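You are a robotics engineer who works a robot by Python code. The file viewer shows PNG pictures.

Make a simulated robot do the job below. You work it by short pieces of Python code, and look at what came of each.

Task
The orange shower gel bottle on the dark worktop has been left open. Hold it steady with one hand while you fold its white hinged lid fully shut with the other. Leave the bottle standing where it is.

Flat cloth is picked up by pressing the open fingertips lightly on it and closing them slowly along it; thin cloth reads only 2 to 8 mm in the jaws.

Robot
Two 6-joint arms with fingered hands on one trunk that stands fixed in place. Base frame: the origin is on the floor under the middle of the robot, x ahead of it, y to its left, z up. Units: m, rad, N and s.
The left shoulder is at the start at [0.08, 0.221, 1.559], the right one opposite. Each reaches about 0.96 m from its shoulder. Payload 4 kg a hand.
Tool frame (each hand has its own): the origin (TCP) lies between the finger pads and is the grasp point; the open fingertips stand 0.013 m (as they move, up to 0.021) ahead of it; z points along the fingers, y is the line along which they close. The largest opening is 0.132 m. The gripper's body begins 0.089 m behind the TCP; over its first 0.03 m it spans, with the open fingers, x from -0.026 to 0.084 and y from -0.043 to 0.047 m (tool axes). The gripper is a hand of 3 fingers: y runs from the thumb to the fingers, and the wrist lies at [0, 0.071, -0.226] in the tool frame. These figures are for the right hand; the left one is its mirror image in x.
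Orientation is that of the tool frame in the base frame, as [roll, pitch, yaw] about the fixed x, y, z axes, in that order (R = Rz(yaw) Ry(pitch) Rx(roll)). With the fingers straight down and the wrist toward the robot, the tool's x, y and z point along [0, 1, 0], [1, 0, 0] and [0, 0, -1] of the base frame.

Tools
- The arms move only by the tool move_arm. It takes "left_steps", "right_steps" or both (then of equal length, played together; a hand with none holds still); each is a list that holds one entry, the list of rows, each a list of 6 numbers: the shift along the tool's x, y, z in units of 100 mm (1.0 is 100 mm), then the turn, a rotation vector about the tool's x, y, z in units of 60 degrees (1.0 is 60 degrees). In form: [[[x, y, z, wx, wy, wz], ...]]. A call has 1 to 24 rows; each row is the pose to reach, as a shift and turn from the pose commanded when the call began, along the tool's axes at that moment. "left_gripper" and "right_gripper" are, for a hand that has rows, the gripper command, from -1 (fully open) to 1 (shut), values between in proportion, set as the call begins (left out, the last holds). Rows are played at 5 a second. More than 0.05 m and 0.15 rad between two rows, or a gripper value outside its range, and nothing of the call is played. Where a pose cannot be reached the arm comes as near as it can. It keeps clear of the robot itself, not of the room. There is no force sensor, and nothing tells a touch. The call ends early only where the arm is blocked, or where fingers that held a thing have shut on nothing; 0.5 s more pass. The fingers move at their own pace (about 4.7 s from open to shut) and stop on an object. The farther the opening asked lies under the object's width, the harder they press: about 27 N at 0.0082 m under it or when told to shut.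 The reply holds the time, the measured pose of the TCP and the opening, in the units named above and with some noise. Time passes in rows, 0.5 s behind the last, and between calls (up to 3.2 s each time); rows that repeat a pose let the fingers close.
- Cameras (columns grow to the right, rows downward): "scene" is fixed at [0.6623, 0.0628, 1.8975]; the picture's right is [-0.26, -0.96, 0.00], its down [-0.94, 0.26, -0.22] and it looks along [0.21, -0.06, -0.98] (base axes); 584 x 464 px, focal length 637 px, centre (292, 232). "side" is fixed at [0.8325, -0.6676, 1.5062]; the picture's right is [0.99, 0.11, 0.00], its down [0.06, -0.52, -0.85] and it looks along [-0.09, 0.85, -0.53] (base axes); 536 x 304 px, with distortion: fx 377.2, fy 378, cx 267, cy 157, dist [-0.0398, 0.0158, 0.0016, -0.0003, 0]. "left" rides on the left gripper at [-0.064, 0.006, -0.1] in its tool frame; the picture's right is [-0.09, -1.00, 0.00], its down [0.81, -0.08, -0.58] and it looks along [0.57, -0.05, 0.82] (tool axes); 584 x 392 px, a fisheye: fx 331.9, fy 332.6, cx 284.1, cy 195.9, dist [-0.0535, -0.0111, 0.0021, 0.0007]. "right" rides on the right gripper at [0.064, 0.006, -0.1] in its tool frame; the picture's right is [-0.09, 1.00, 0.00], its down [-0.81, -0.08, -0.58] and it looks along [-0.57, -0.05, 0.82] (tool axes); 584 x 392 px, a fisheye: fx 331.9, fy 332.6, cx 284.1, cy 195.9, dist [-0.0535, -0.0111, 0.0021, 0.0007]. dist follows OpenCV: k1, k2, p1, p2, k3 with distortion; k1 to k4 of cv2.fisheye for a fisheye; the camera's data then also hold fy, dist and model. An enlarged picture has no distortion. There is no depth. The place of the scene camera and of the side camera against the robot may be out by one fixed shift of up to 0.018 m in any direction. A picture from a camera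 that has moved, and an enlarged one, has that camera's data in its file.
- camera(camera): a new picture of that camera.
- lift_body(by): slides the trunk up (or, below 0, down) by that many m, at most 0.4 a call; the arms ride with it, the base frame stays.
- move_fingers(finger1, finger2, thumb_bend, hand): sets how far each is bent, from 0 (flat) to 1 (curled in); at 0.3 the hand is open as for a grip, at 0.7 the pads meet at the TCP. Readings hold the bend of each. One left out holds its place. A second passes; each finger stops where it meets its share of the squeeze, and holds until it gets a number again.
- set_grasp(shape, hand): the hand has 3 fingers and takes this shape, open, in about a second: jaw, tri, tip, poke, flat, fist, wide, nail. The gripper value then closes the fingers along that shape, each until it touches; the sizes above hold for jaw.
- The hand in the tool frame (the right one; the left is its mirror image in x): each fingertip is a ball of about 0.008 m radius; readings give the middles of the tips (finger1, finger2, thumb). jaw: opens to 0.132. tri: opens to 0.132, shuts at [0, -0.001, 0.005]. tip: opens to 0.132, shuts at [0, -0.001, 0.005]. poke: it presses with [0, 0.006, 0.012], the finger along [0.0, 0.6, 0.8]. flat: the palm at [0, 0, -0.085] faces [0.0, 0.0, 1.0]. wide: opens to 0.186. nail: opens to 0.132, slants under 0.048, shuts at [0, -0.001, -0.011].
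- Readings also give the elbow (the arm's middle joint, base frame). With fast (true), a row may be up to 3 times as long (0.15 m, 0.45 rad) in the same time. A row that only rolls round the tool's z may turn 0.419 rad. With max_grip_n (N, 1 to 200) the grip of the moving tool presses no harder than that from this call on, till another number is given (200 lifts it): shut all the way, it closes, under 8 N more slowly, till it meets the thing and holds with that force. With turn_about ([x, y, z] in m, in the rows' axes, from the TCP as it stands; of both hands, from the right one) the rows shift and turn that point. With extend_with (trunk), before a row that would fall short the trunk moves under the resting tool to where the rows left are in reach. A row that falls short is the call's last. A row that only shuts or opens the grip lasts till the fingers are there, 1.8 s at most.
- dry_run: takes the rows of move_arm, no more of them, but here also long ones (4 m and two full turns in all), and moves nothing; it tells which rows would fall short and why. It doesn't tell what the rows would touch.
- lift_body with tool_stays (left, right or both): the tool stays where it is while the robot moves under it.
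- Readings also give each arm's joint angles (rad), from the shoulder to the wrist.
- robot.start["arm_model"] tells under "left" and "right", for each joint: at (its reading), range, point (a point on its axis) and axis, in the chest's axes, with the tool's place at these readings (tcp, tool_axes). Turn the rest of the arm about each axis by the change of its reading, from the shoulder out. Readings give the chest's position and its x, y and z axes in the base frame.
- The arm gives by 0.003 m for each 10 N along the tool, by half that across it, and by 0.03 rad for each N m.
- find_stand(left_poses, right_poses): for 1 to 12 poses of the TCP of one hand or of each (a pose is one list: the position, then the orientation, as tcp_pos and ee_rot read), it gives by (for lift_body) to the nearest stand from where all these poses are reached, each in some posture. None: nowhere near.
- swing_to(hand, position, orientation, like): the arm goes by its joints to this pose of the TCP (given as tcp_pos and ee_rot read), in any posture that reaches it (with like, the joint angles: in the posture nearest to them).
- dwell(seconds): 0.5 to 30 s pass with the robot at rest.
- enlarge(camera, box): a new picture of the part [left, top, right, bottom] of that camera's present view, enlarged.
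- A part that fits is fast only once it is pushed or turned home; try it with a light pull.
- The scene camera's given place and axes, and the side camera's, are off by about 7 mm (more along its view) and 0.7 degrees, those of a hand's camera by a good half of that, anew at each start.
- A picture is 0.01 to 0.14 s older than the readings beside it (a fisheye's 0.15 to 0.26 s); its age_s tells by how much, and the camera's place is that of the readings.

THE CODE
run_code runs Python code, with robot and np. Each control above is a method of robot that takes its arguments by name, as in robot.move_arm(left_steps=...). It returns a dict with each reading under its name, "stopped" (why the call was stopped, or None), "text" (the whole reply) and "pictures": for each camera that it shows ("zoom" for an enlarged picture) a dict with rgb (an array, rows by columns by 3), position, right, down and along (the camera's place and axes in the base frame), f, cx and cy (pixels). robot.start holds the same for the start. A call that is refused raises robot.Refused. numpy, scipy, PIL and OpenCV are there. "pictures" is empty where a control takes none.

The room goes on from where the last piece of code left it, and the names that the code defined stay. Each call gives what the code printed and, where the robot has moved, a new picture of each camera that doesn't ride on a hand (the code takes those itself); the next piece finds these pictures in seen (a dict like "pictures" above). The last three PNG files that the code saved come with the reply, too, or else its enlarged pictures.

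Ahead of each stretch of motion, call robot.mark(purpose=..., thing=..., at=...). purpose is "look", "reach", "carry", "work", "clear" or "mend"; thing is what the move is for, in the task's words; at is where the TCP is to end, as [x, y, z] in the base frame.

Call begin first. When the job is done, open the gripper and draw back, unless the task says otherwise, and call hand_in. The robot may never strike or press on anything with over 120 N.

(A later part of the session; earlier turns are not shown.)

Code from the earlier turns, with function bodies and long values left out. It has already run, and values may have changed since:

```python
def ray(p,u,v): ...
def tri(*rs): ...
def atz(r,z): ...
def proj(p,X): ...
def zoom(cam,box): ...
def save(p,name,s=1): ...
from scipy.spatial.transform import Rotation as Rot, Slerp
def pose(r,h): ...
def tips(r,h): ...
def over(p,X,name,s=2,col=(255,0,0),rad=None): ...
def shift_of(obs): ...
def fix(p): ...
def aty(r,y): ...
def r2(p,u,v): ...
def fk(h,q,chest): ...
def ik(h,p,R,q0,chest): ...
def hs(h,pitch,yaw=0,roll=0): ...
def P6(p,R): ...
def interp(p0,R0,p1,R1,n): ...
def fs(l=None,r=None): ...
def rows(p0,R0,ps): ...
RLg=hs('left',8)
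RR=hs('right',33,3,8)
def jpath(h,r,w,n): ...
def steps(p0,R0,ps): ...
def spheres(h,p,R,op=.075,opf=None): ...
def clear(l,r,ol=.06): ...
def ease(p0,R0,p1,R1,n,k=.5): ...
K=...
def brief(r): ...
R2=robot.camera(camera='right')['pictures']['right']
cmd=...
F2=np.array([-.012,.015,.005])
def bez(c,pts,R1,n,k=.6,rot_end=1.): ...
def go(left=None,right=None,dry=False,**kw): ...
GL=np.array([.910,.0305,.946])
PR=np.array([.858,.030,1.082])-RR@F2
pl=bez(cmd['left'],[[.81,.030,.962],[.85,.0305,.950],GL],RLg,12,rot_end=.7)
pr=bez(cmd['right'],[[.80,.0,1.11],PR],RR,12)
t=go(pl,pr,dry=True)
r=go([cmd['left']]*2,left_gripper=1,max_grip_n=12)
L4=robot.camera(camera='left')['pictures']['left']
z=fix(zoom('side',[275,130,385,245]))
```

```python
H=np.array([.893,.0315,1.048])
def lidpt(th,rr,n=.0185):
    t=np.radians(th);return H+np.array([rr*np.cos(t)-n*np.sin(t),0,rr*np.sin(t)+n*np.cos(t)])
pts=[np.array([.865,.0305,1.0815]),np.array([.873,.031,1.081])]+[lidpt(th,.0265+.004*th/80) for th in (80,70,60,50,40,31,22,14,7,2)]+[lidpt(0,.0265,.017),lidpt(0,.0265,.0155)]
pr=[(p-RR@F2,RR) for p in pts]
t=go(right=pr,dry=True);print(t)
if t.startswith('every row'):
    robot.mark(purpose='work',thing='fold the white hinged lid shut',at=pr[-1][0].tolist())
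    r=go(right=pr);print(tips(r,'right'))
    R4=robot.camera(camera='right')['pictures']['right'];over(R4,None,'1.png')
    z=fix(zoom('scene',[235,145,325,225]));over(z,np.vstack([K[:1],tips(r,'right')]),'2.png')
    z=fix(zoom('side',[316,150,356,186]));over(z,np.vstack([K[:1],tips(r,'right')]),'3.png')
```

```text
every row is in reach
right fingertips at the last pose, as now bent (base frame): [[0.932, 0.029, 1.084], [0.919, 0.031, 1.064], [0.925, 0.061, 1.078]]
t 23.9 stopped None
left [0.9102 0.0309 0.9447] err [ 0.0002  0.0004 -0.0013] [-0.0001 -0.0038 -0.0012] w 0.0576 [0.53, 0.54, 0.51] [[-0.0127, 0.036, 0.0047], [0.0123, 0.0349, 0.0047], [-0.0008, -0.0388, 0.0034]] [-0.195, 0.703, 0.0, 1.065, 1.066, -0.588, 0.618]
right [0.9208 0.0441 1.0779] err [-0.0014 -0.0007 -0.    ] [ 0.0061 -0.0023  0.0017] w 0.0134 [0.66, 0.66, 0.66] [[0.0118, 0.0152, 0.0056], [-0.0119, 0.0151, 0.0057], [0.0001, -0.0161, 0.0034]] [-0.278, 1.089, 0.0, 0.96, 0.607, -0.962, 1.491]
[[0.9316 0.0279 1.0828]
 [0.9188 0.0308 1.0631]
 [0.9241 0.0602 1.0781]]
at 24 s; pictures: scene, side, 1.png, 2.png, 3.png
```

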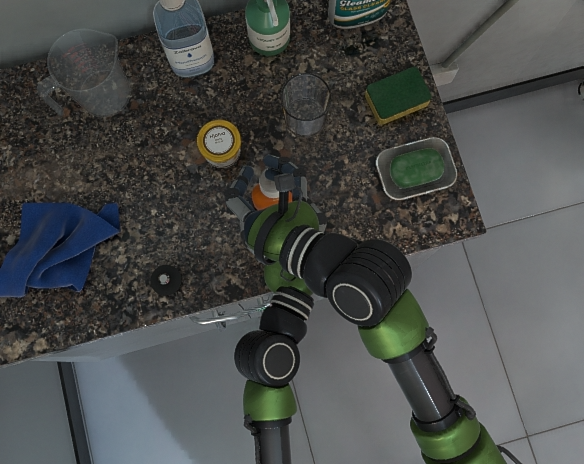

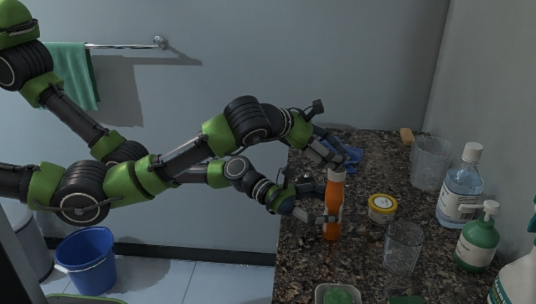

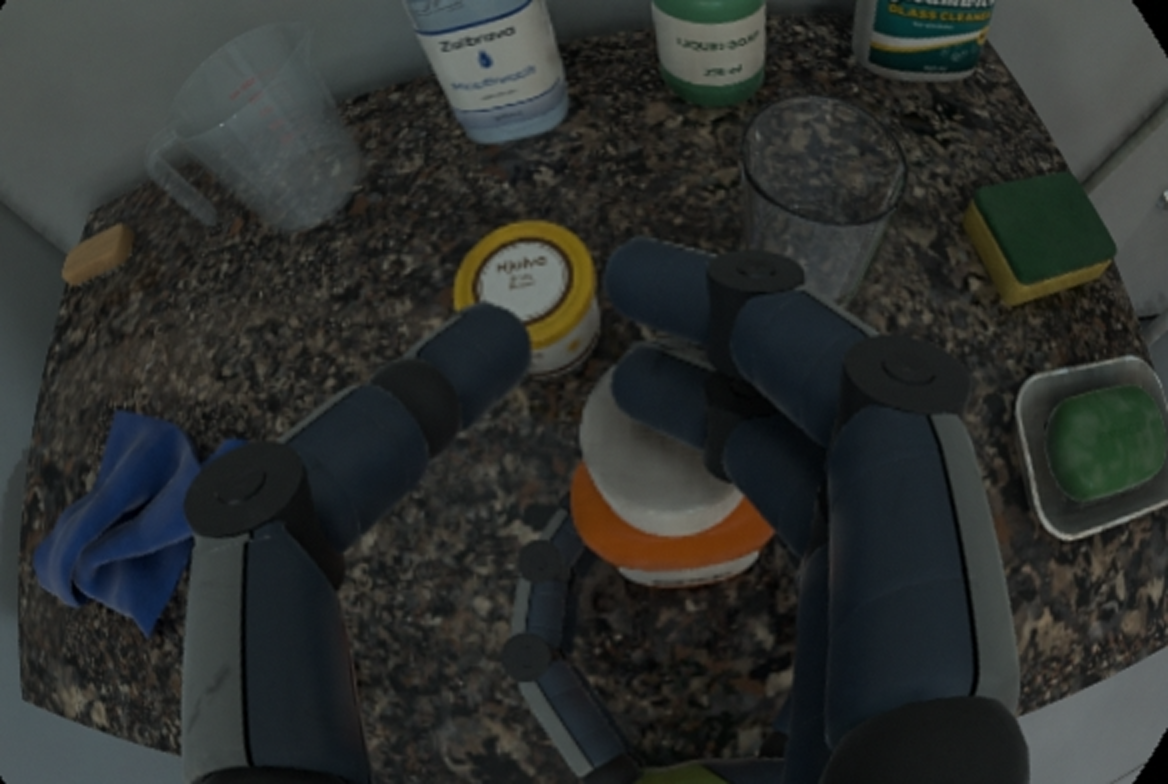

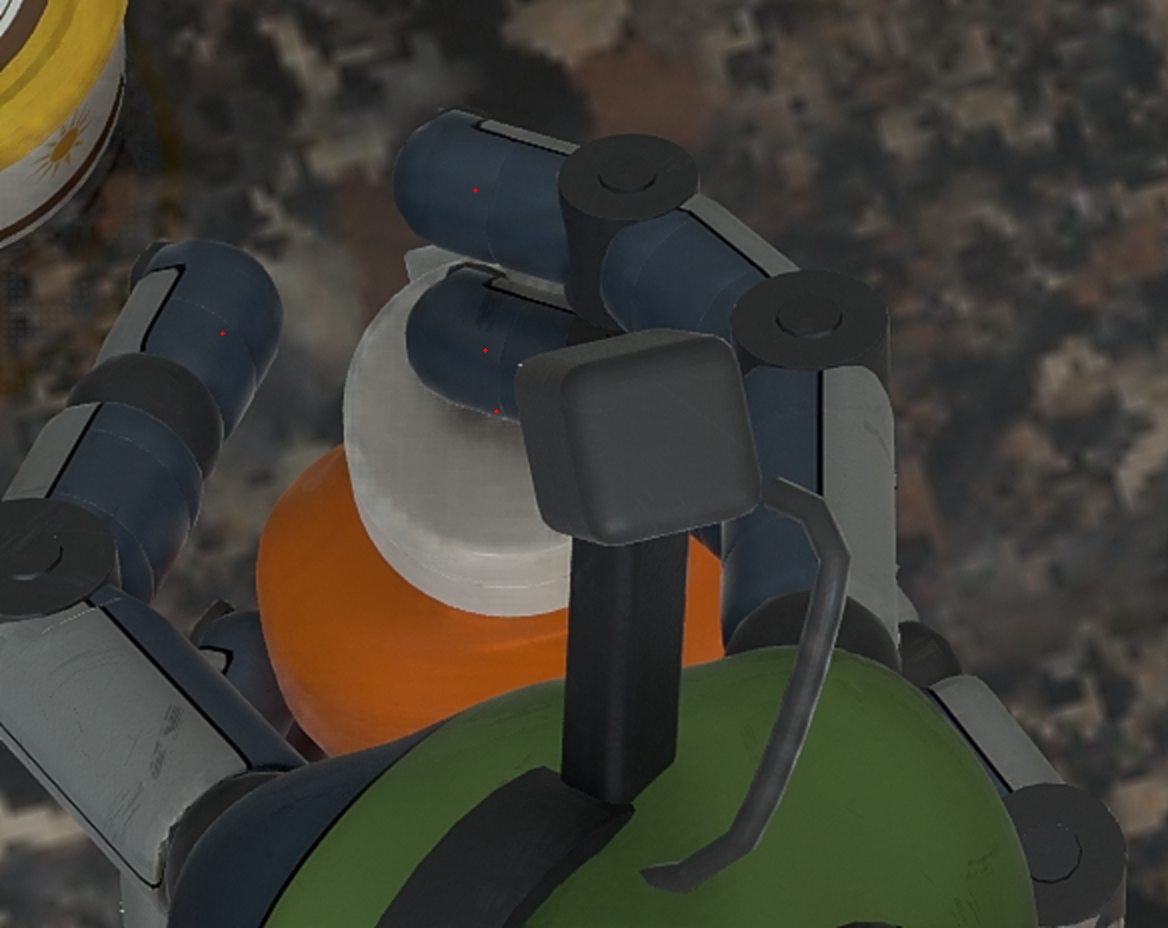

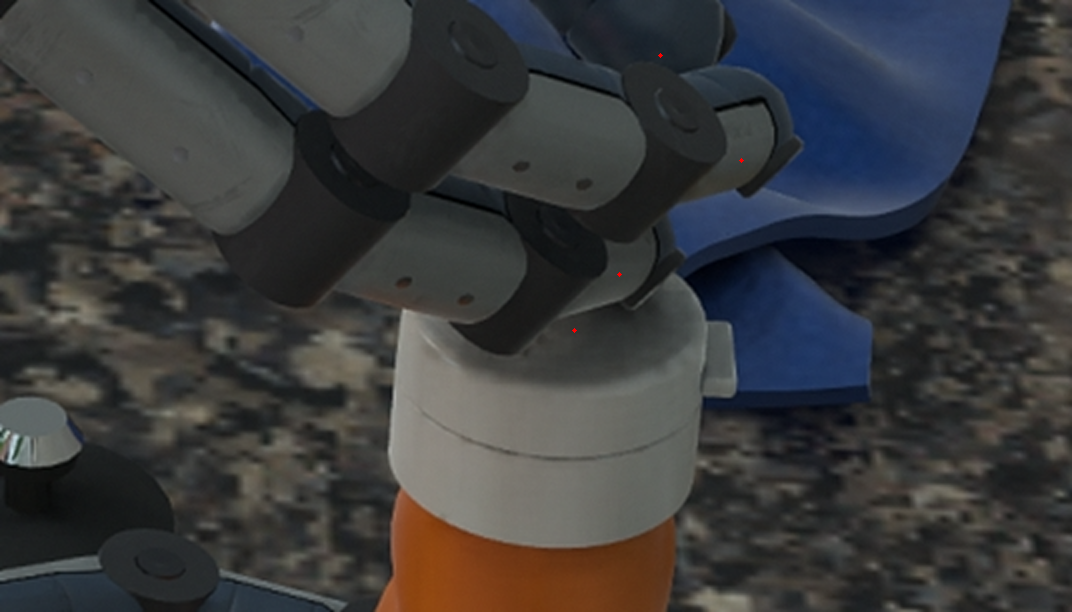

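```python
p0=cmd['right'][0];E=np.array([.81,-.03,1.13])
pr=bez(cmd['right'],[p0+[-.003,0,.04],E],RR,8)
print(min(clear(cmd['left'],y) for y in pr))
robot.mark(purpose='clear',thing='white hinged lid',at=E.tolist())
r=go(right=pr)
z=fix(zoom('scene',[235,145,325,225]));over(z,None,'2.png')
z=fix(zoom('side',[316,156,356,186]));over(z,None,'3.png')
```

```text
0.0650655908523575
t 26.0 stopped None
left [0.9098 0.0308 0.9445] err [-0.0002  0.0003 -0.0015] [-0.0001 -0.0038 -0.0012] w 0.0576 [0.53, 0.54, 0.51] [[-0.0127, 0.036, 0.0047], [0.0123, 0.0349, 0.0047], [-0.0008, -0.0388, 0.0034]] [-0.195, 0.703, 0.0, 1.061, 1.068, -0.586, 0.616]
right [ 0.809  -0.0306  1.1304] err [-0.001  -0.0006  0.0004] [ 0.008  -0.0037  0.    ] w 0.0134 [0.66, 0.66, 0.66] [[0.0118, 0.0152, 0.0056], [-0.0119, 0.0151, 0.0057], [0.0001, -0.0161, 0.0034]] [-0.201, 0.857, 0.0, 1.641, 0.572, -1.368, 1.705]
at 26 s; pictures: scene, side, 2.png, 3.png
```

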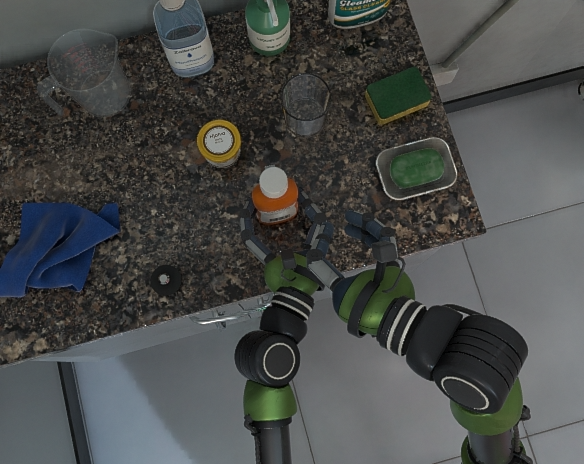

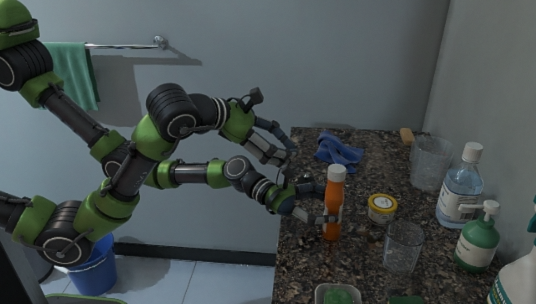

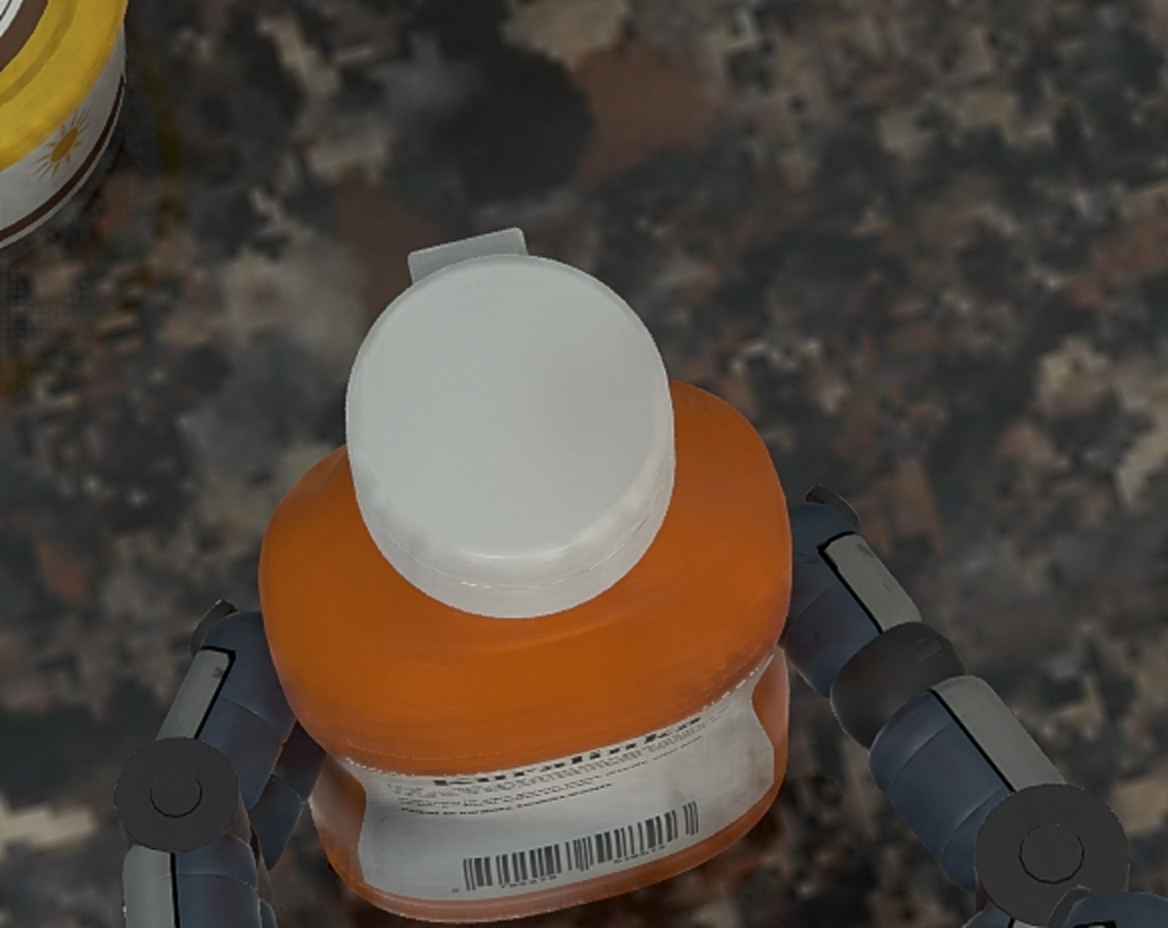

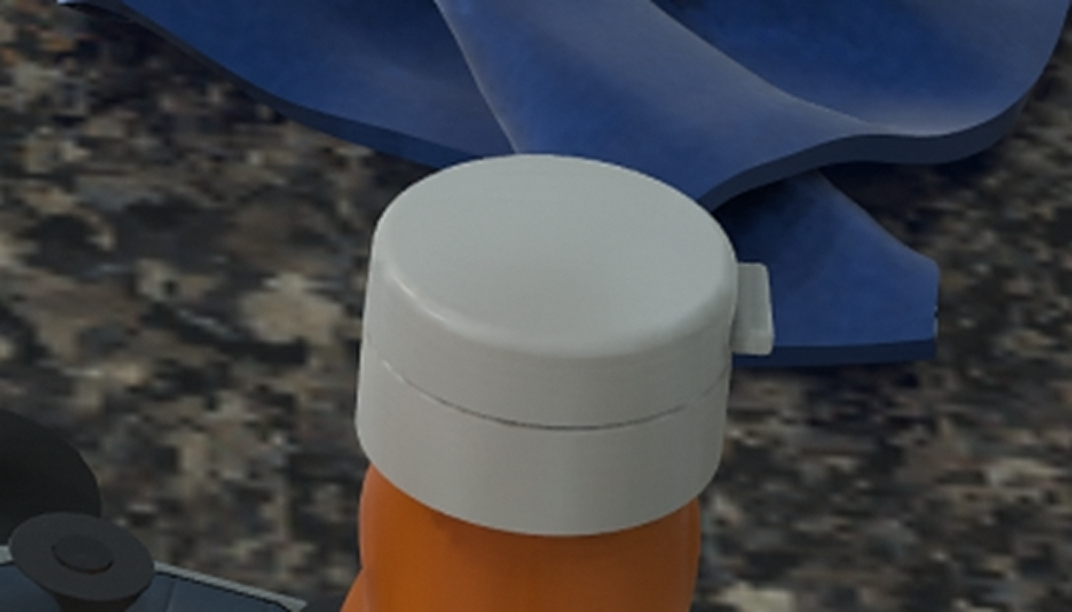

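```python
E=np.array([.78,.0305,.96])
pl=[cmd['left']]*5+bez(cmd['left'],[E],RLg,9)
pr=bez(cmd['right'],[[.78,-.07,1.13]],RR,14)
print(min(clear(x,y,.075) for x,y in zip(pl,pr)))
t=go(pl,pr,dry=True);print(t)
if t.startswith('every row'):
    robot.mark(purpose='clear',thing='orange shower gel bottle',at=E.tolist())
    r=go(pl,pr,left_gripper=-1,right_gripper=-1)
    z=fix(zoom('scene',[235,145,325,225]));over(z,np.array([[.914,.031,1.058]]),'2.png')
    z=fix(zoom('side',[316,156,356,186]));over(z,np.array([[.914,.031,1.058]]),'3.png')
```

```text
0.07581959841649151
every row is in reach
left fingertips at the last pose, as now bent (base frame): [[0.787, 0.066, 0.97], [0.784, 0.065, 0.946], [0.783, -0.009, 0.959]]
right fingertips at the last pose, as now bent (base frame): [[0.79, -0.086, 1.135], [0.777, -0.084, 1.116], [0.783, -0.054, 1.13]]
t 29.5 stopped None
left [0.7803 0.0298 0.958 ] err [ 0.0003 -0.0007 -0.002 ] [-0.0018 -0.0038 -0.0009] w 0.132 [0.3, 0.3, 0.26] [[-0.0121, 0.0744, 0.0063], [0.0117, 0.0747, 0.0054], [-0.0001, -0.0753, 0.005]] [-0.248, 0.353, 0.0, 1.682, 0.731, -0.719, 1.016]
right [ 0.7796 -0.0699  1.1306] err [-0.0004  0.0001  0.0006] [ 0.0066 -0.0024  0.0015] w 0.1313 [0.3, 0.3, 0.26] [[0.0124, 0.074, 0.0053], [-0.0126, 0.074, 0.0046], [-0.0001, -0.0752, 0.0037]] [-0.136, 0.798, 0.0, 1.784, 0.621, -1.459, 1.724]
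at 29 s; pictures: scene, side, 2.png, 3.png
```

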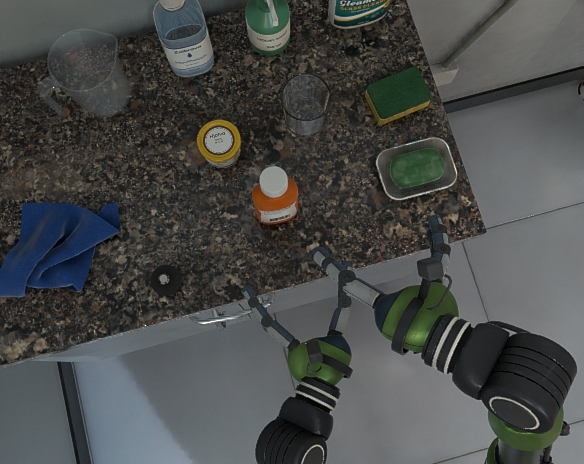

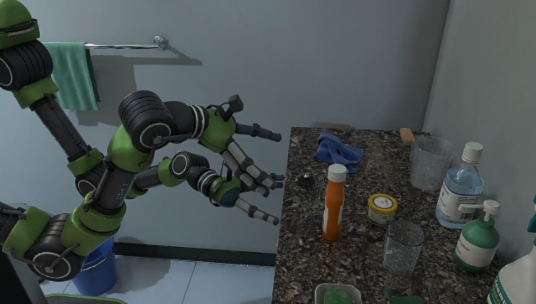

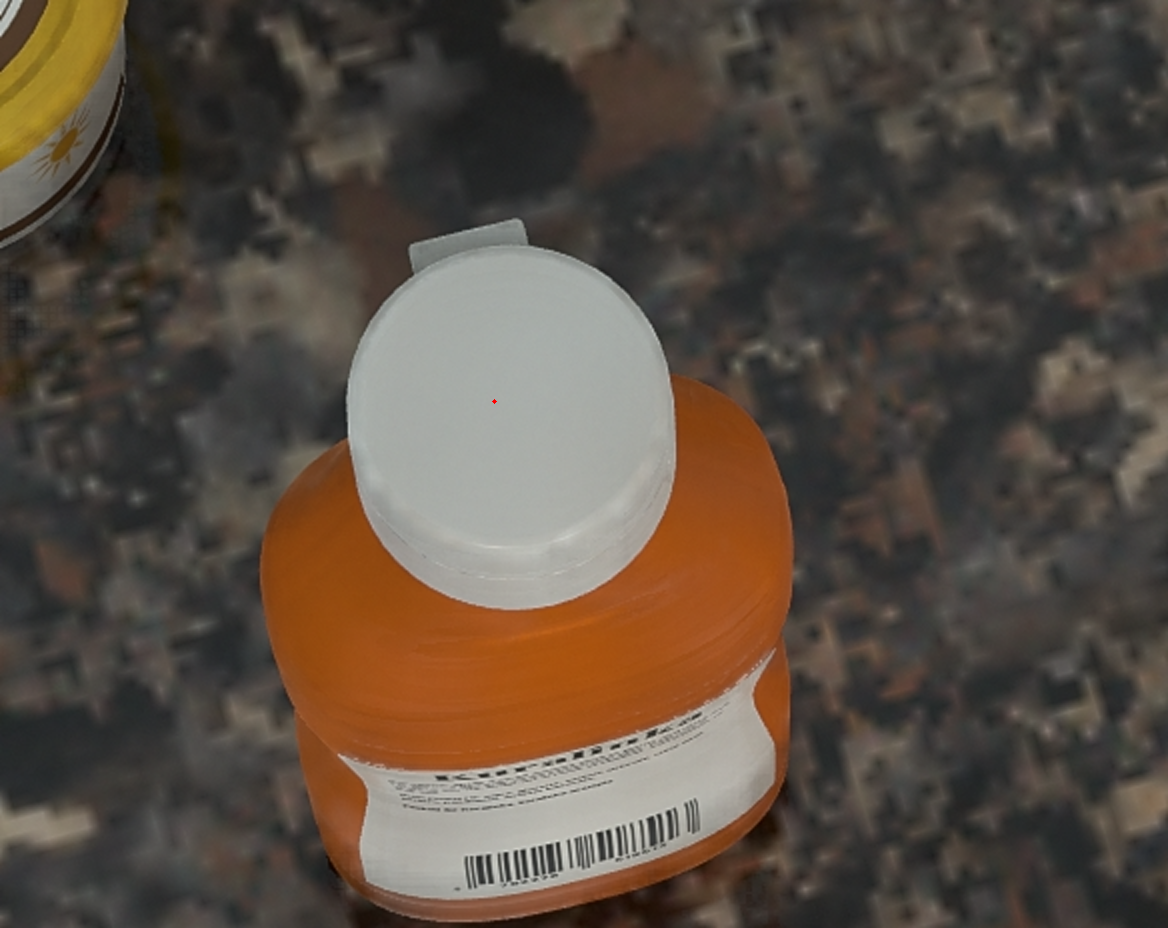

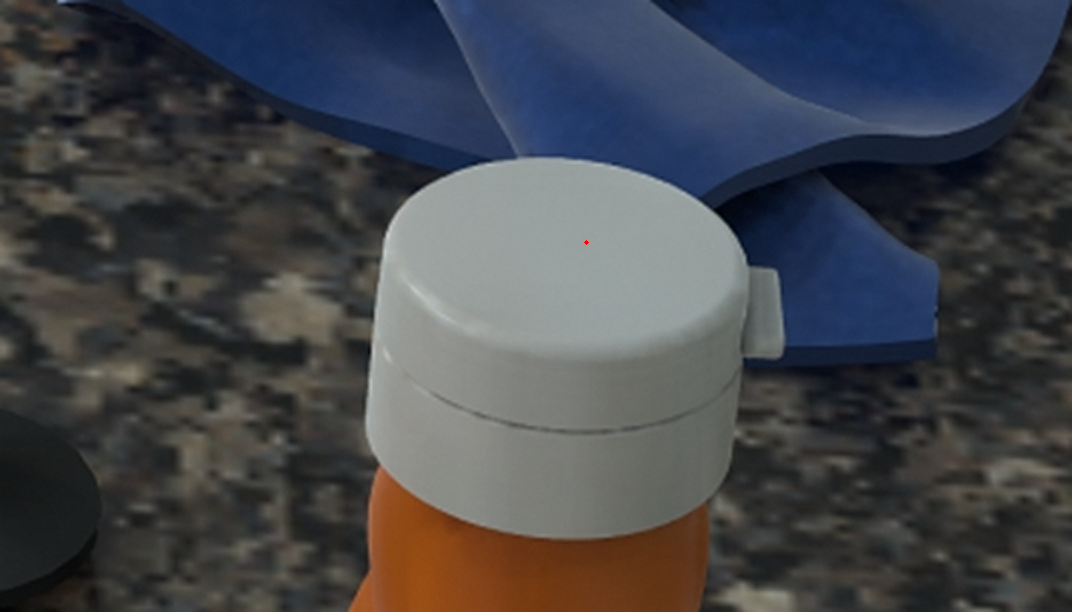

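Request:
hand_in()

```text
Handed in.
```

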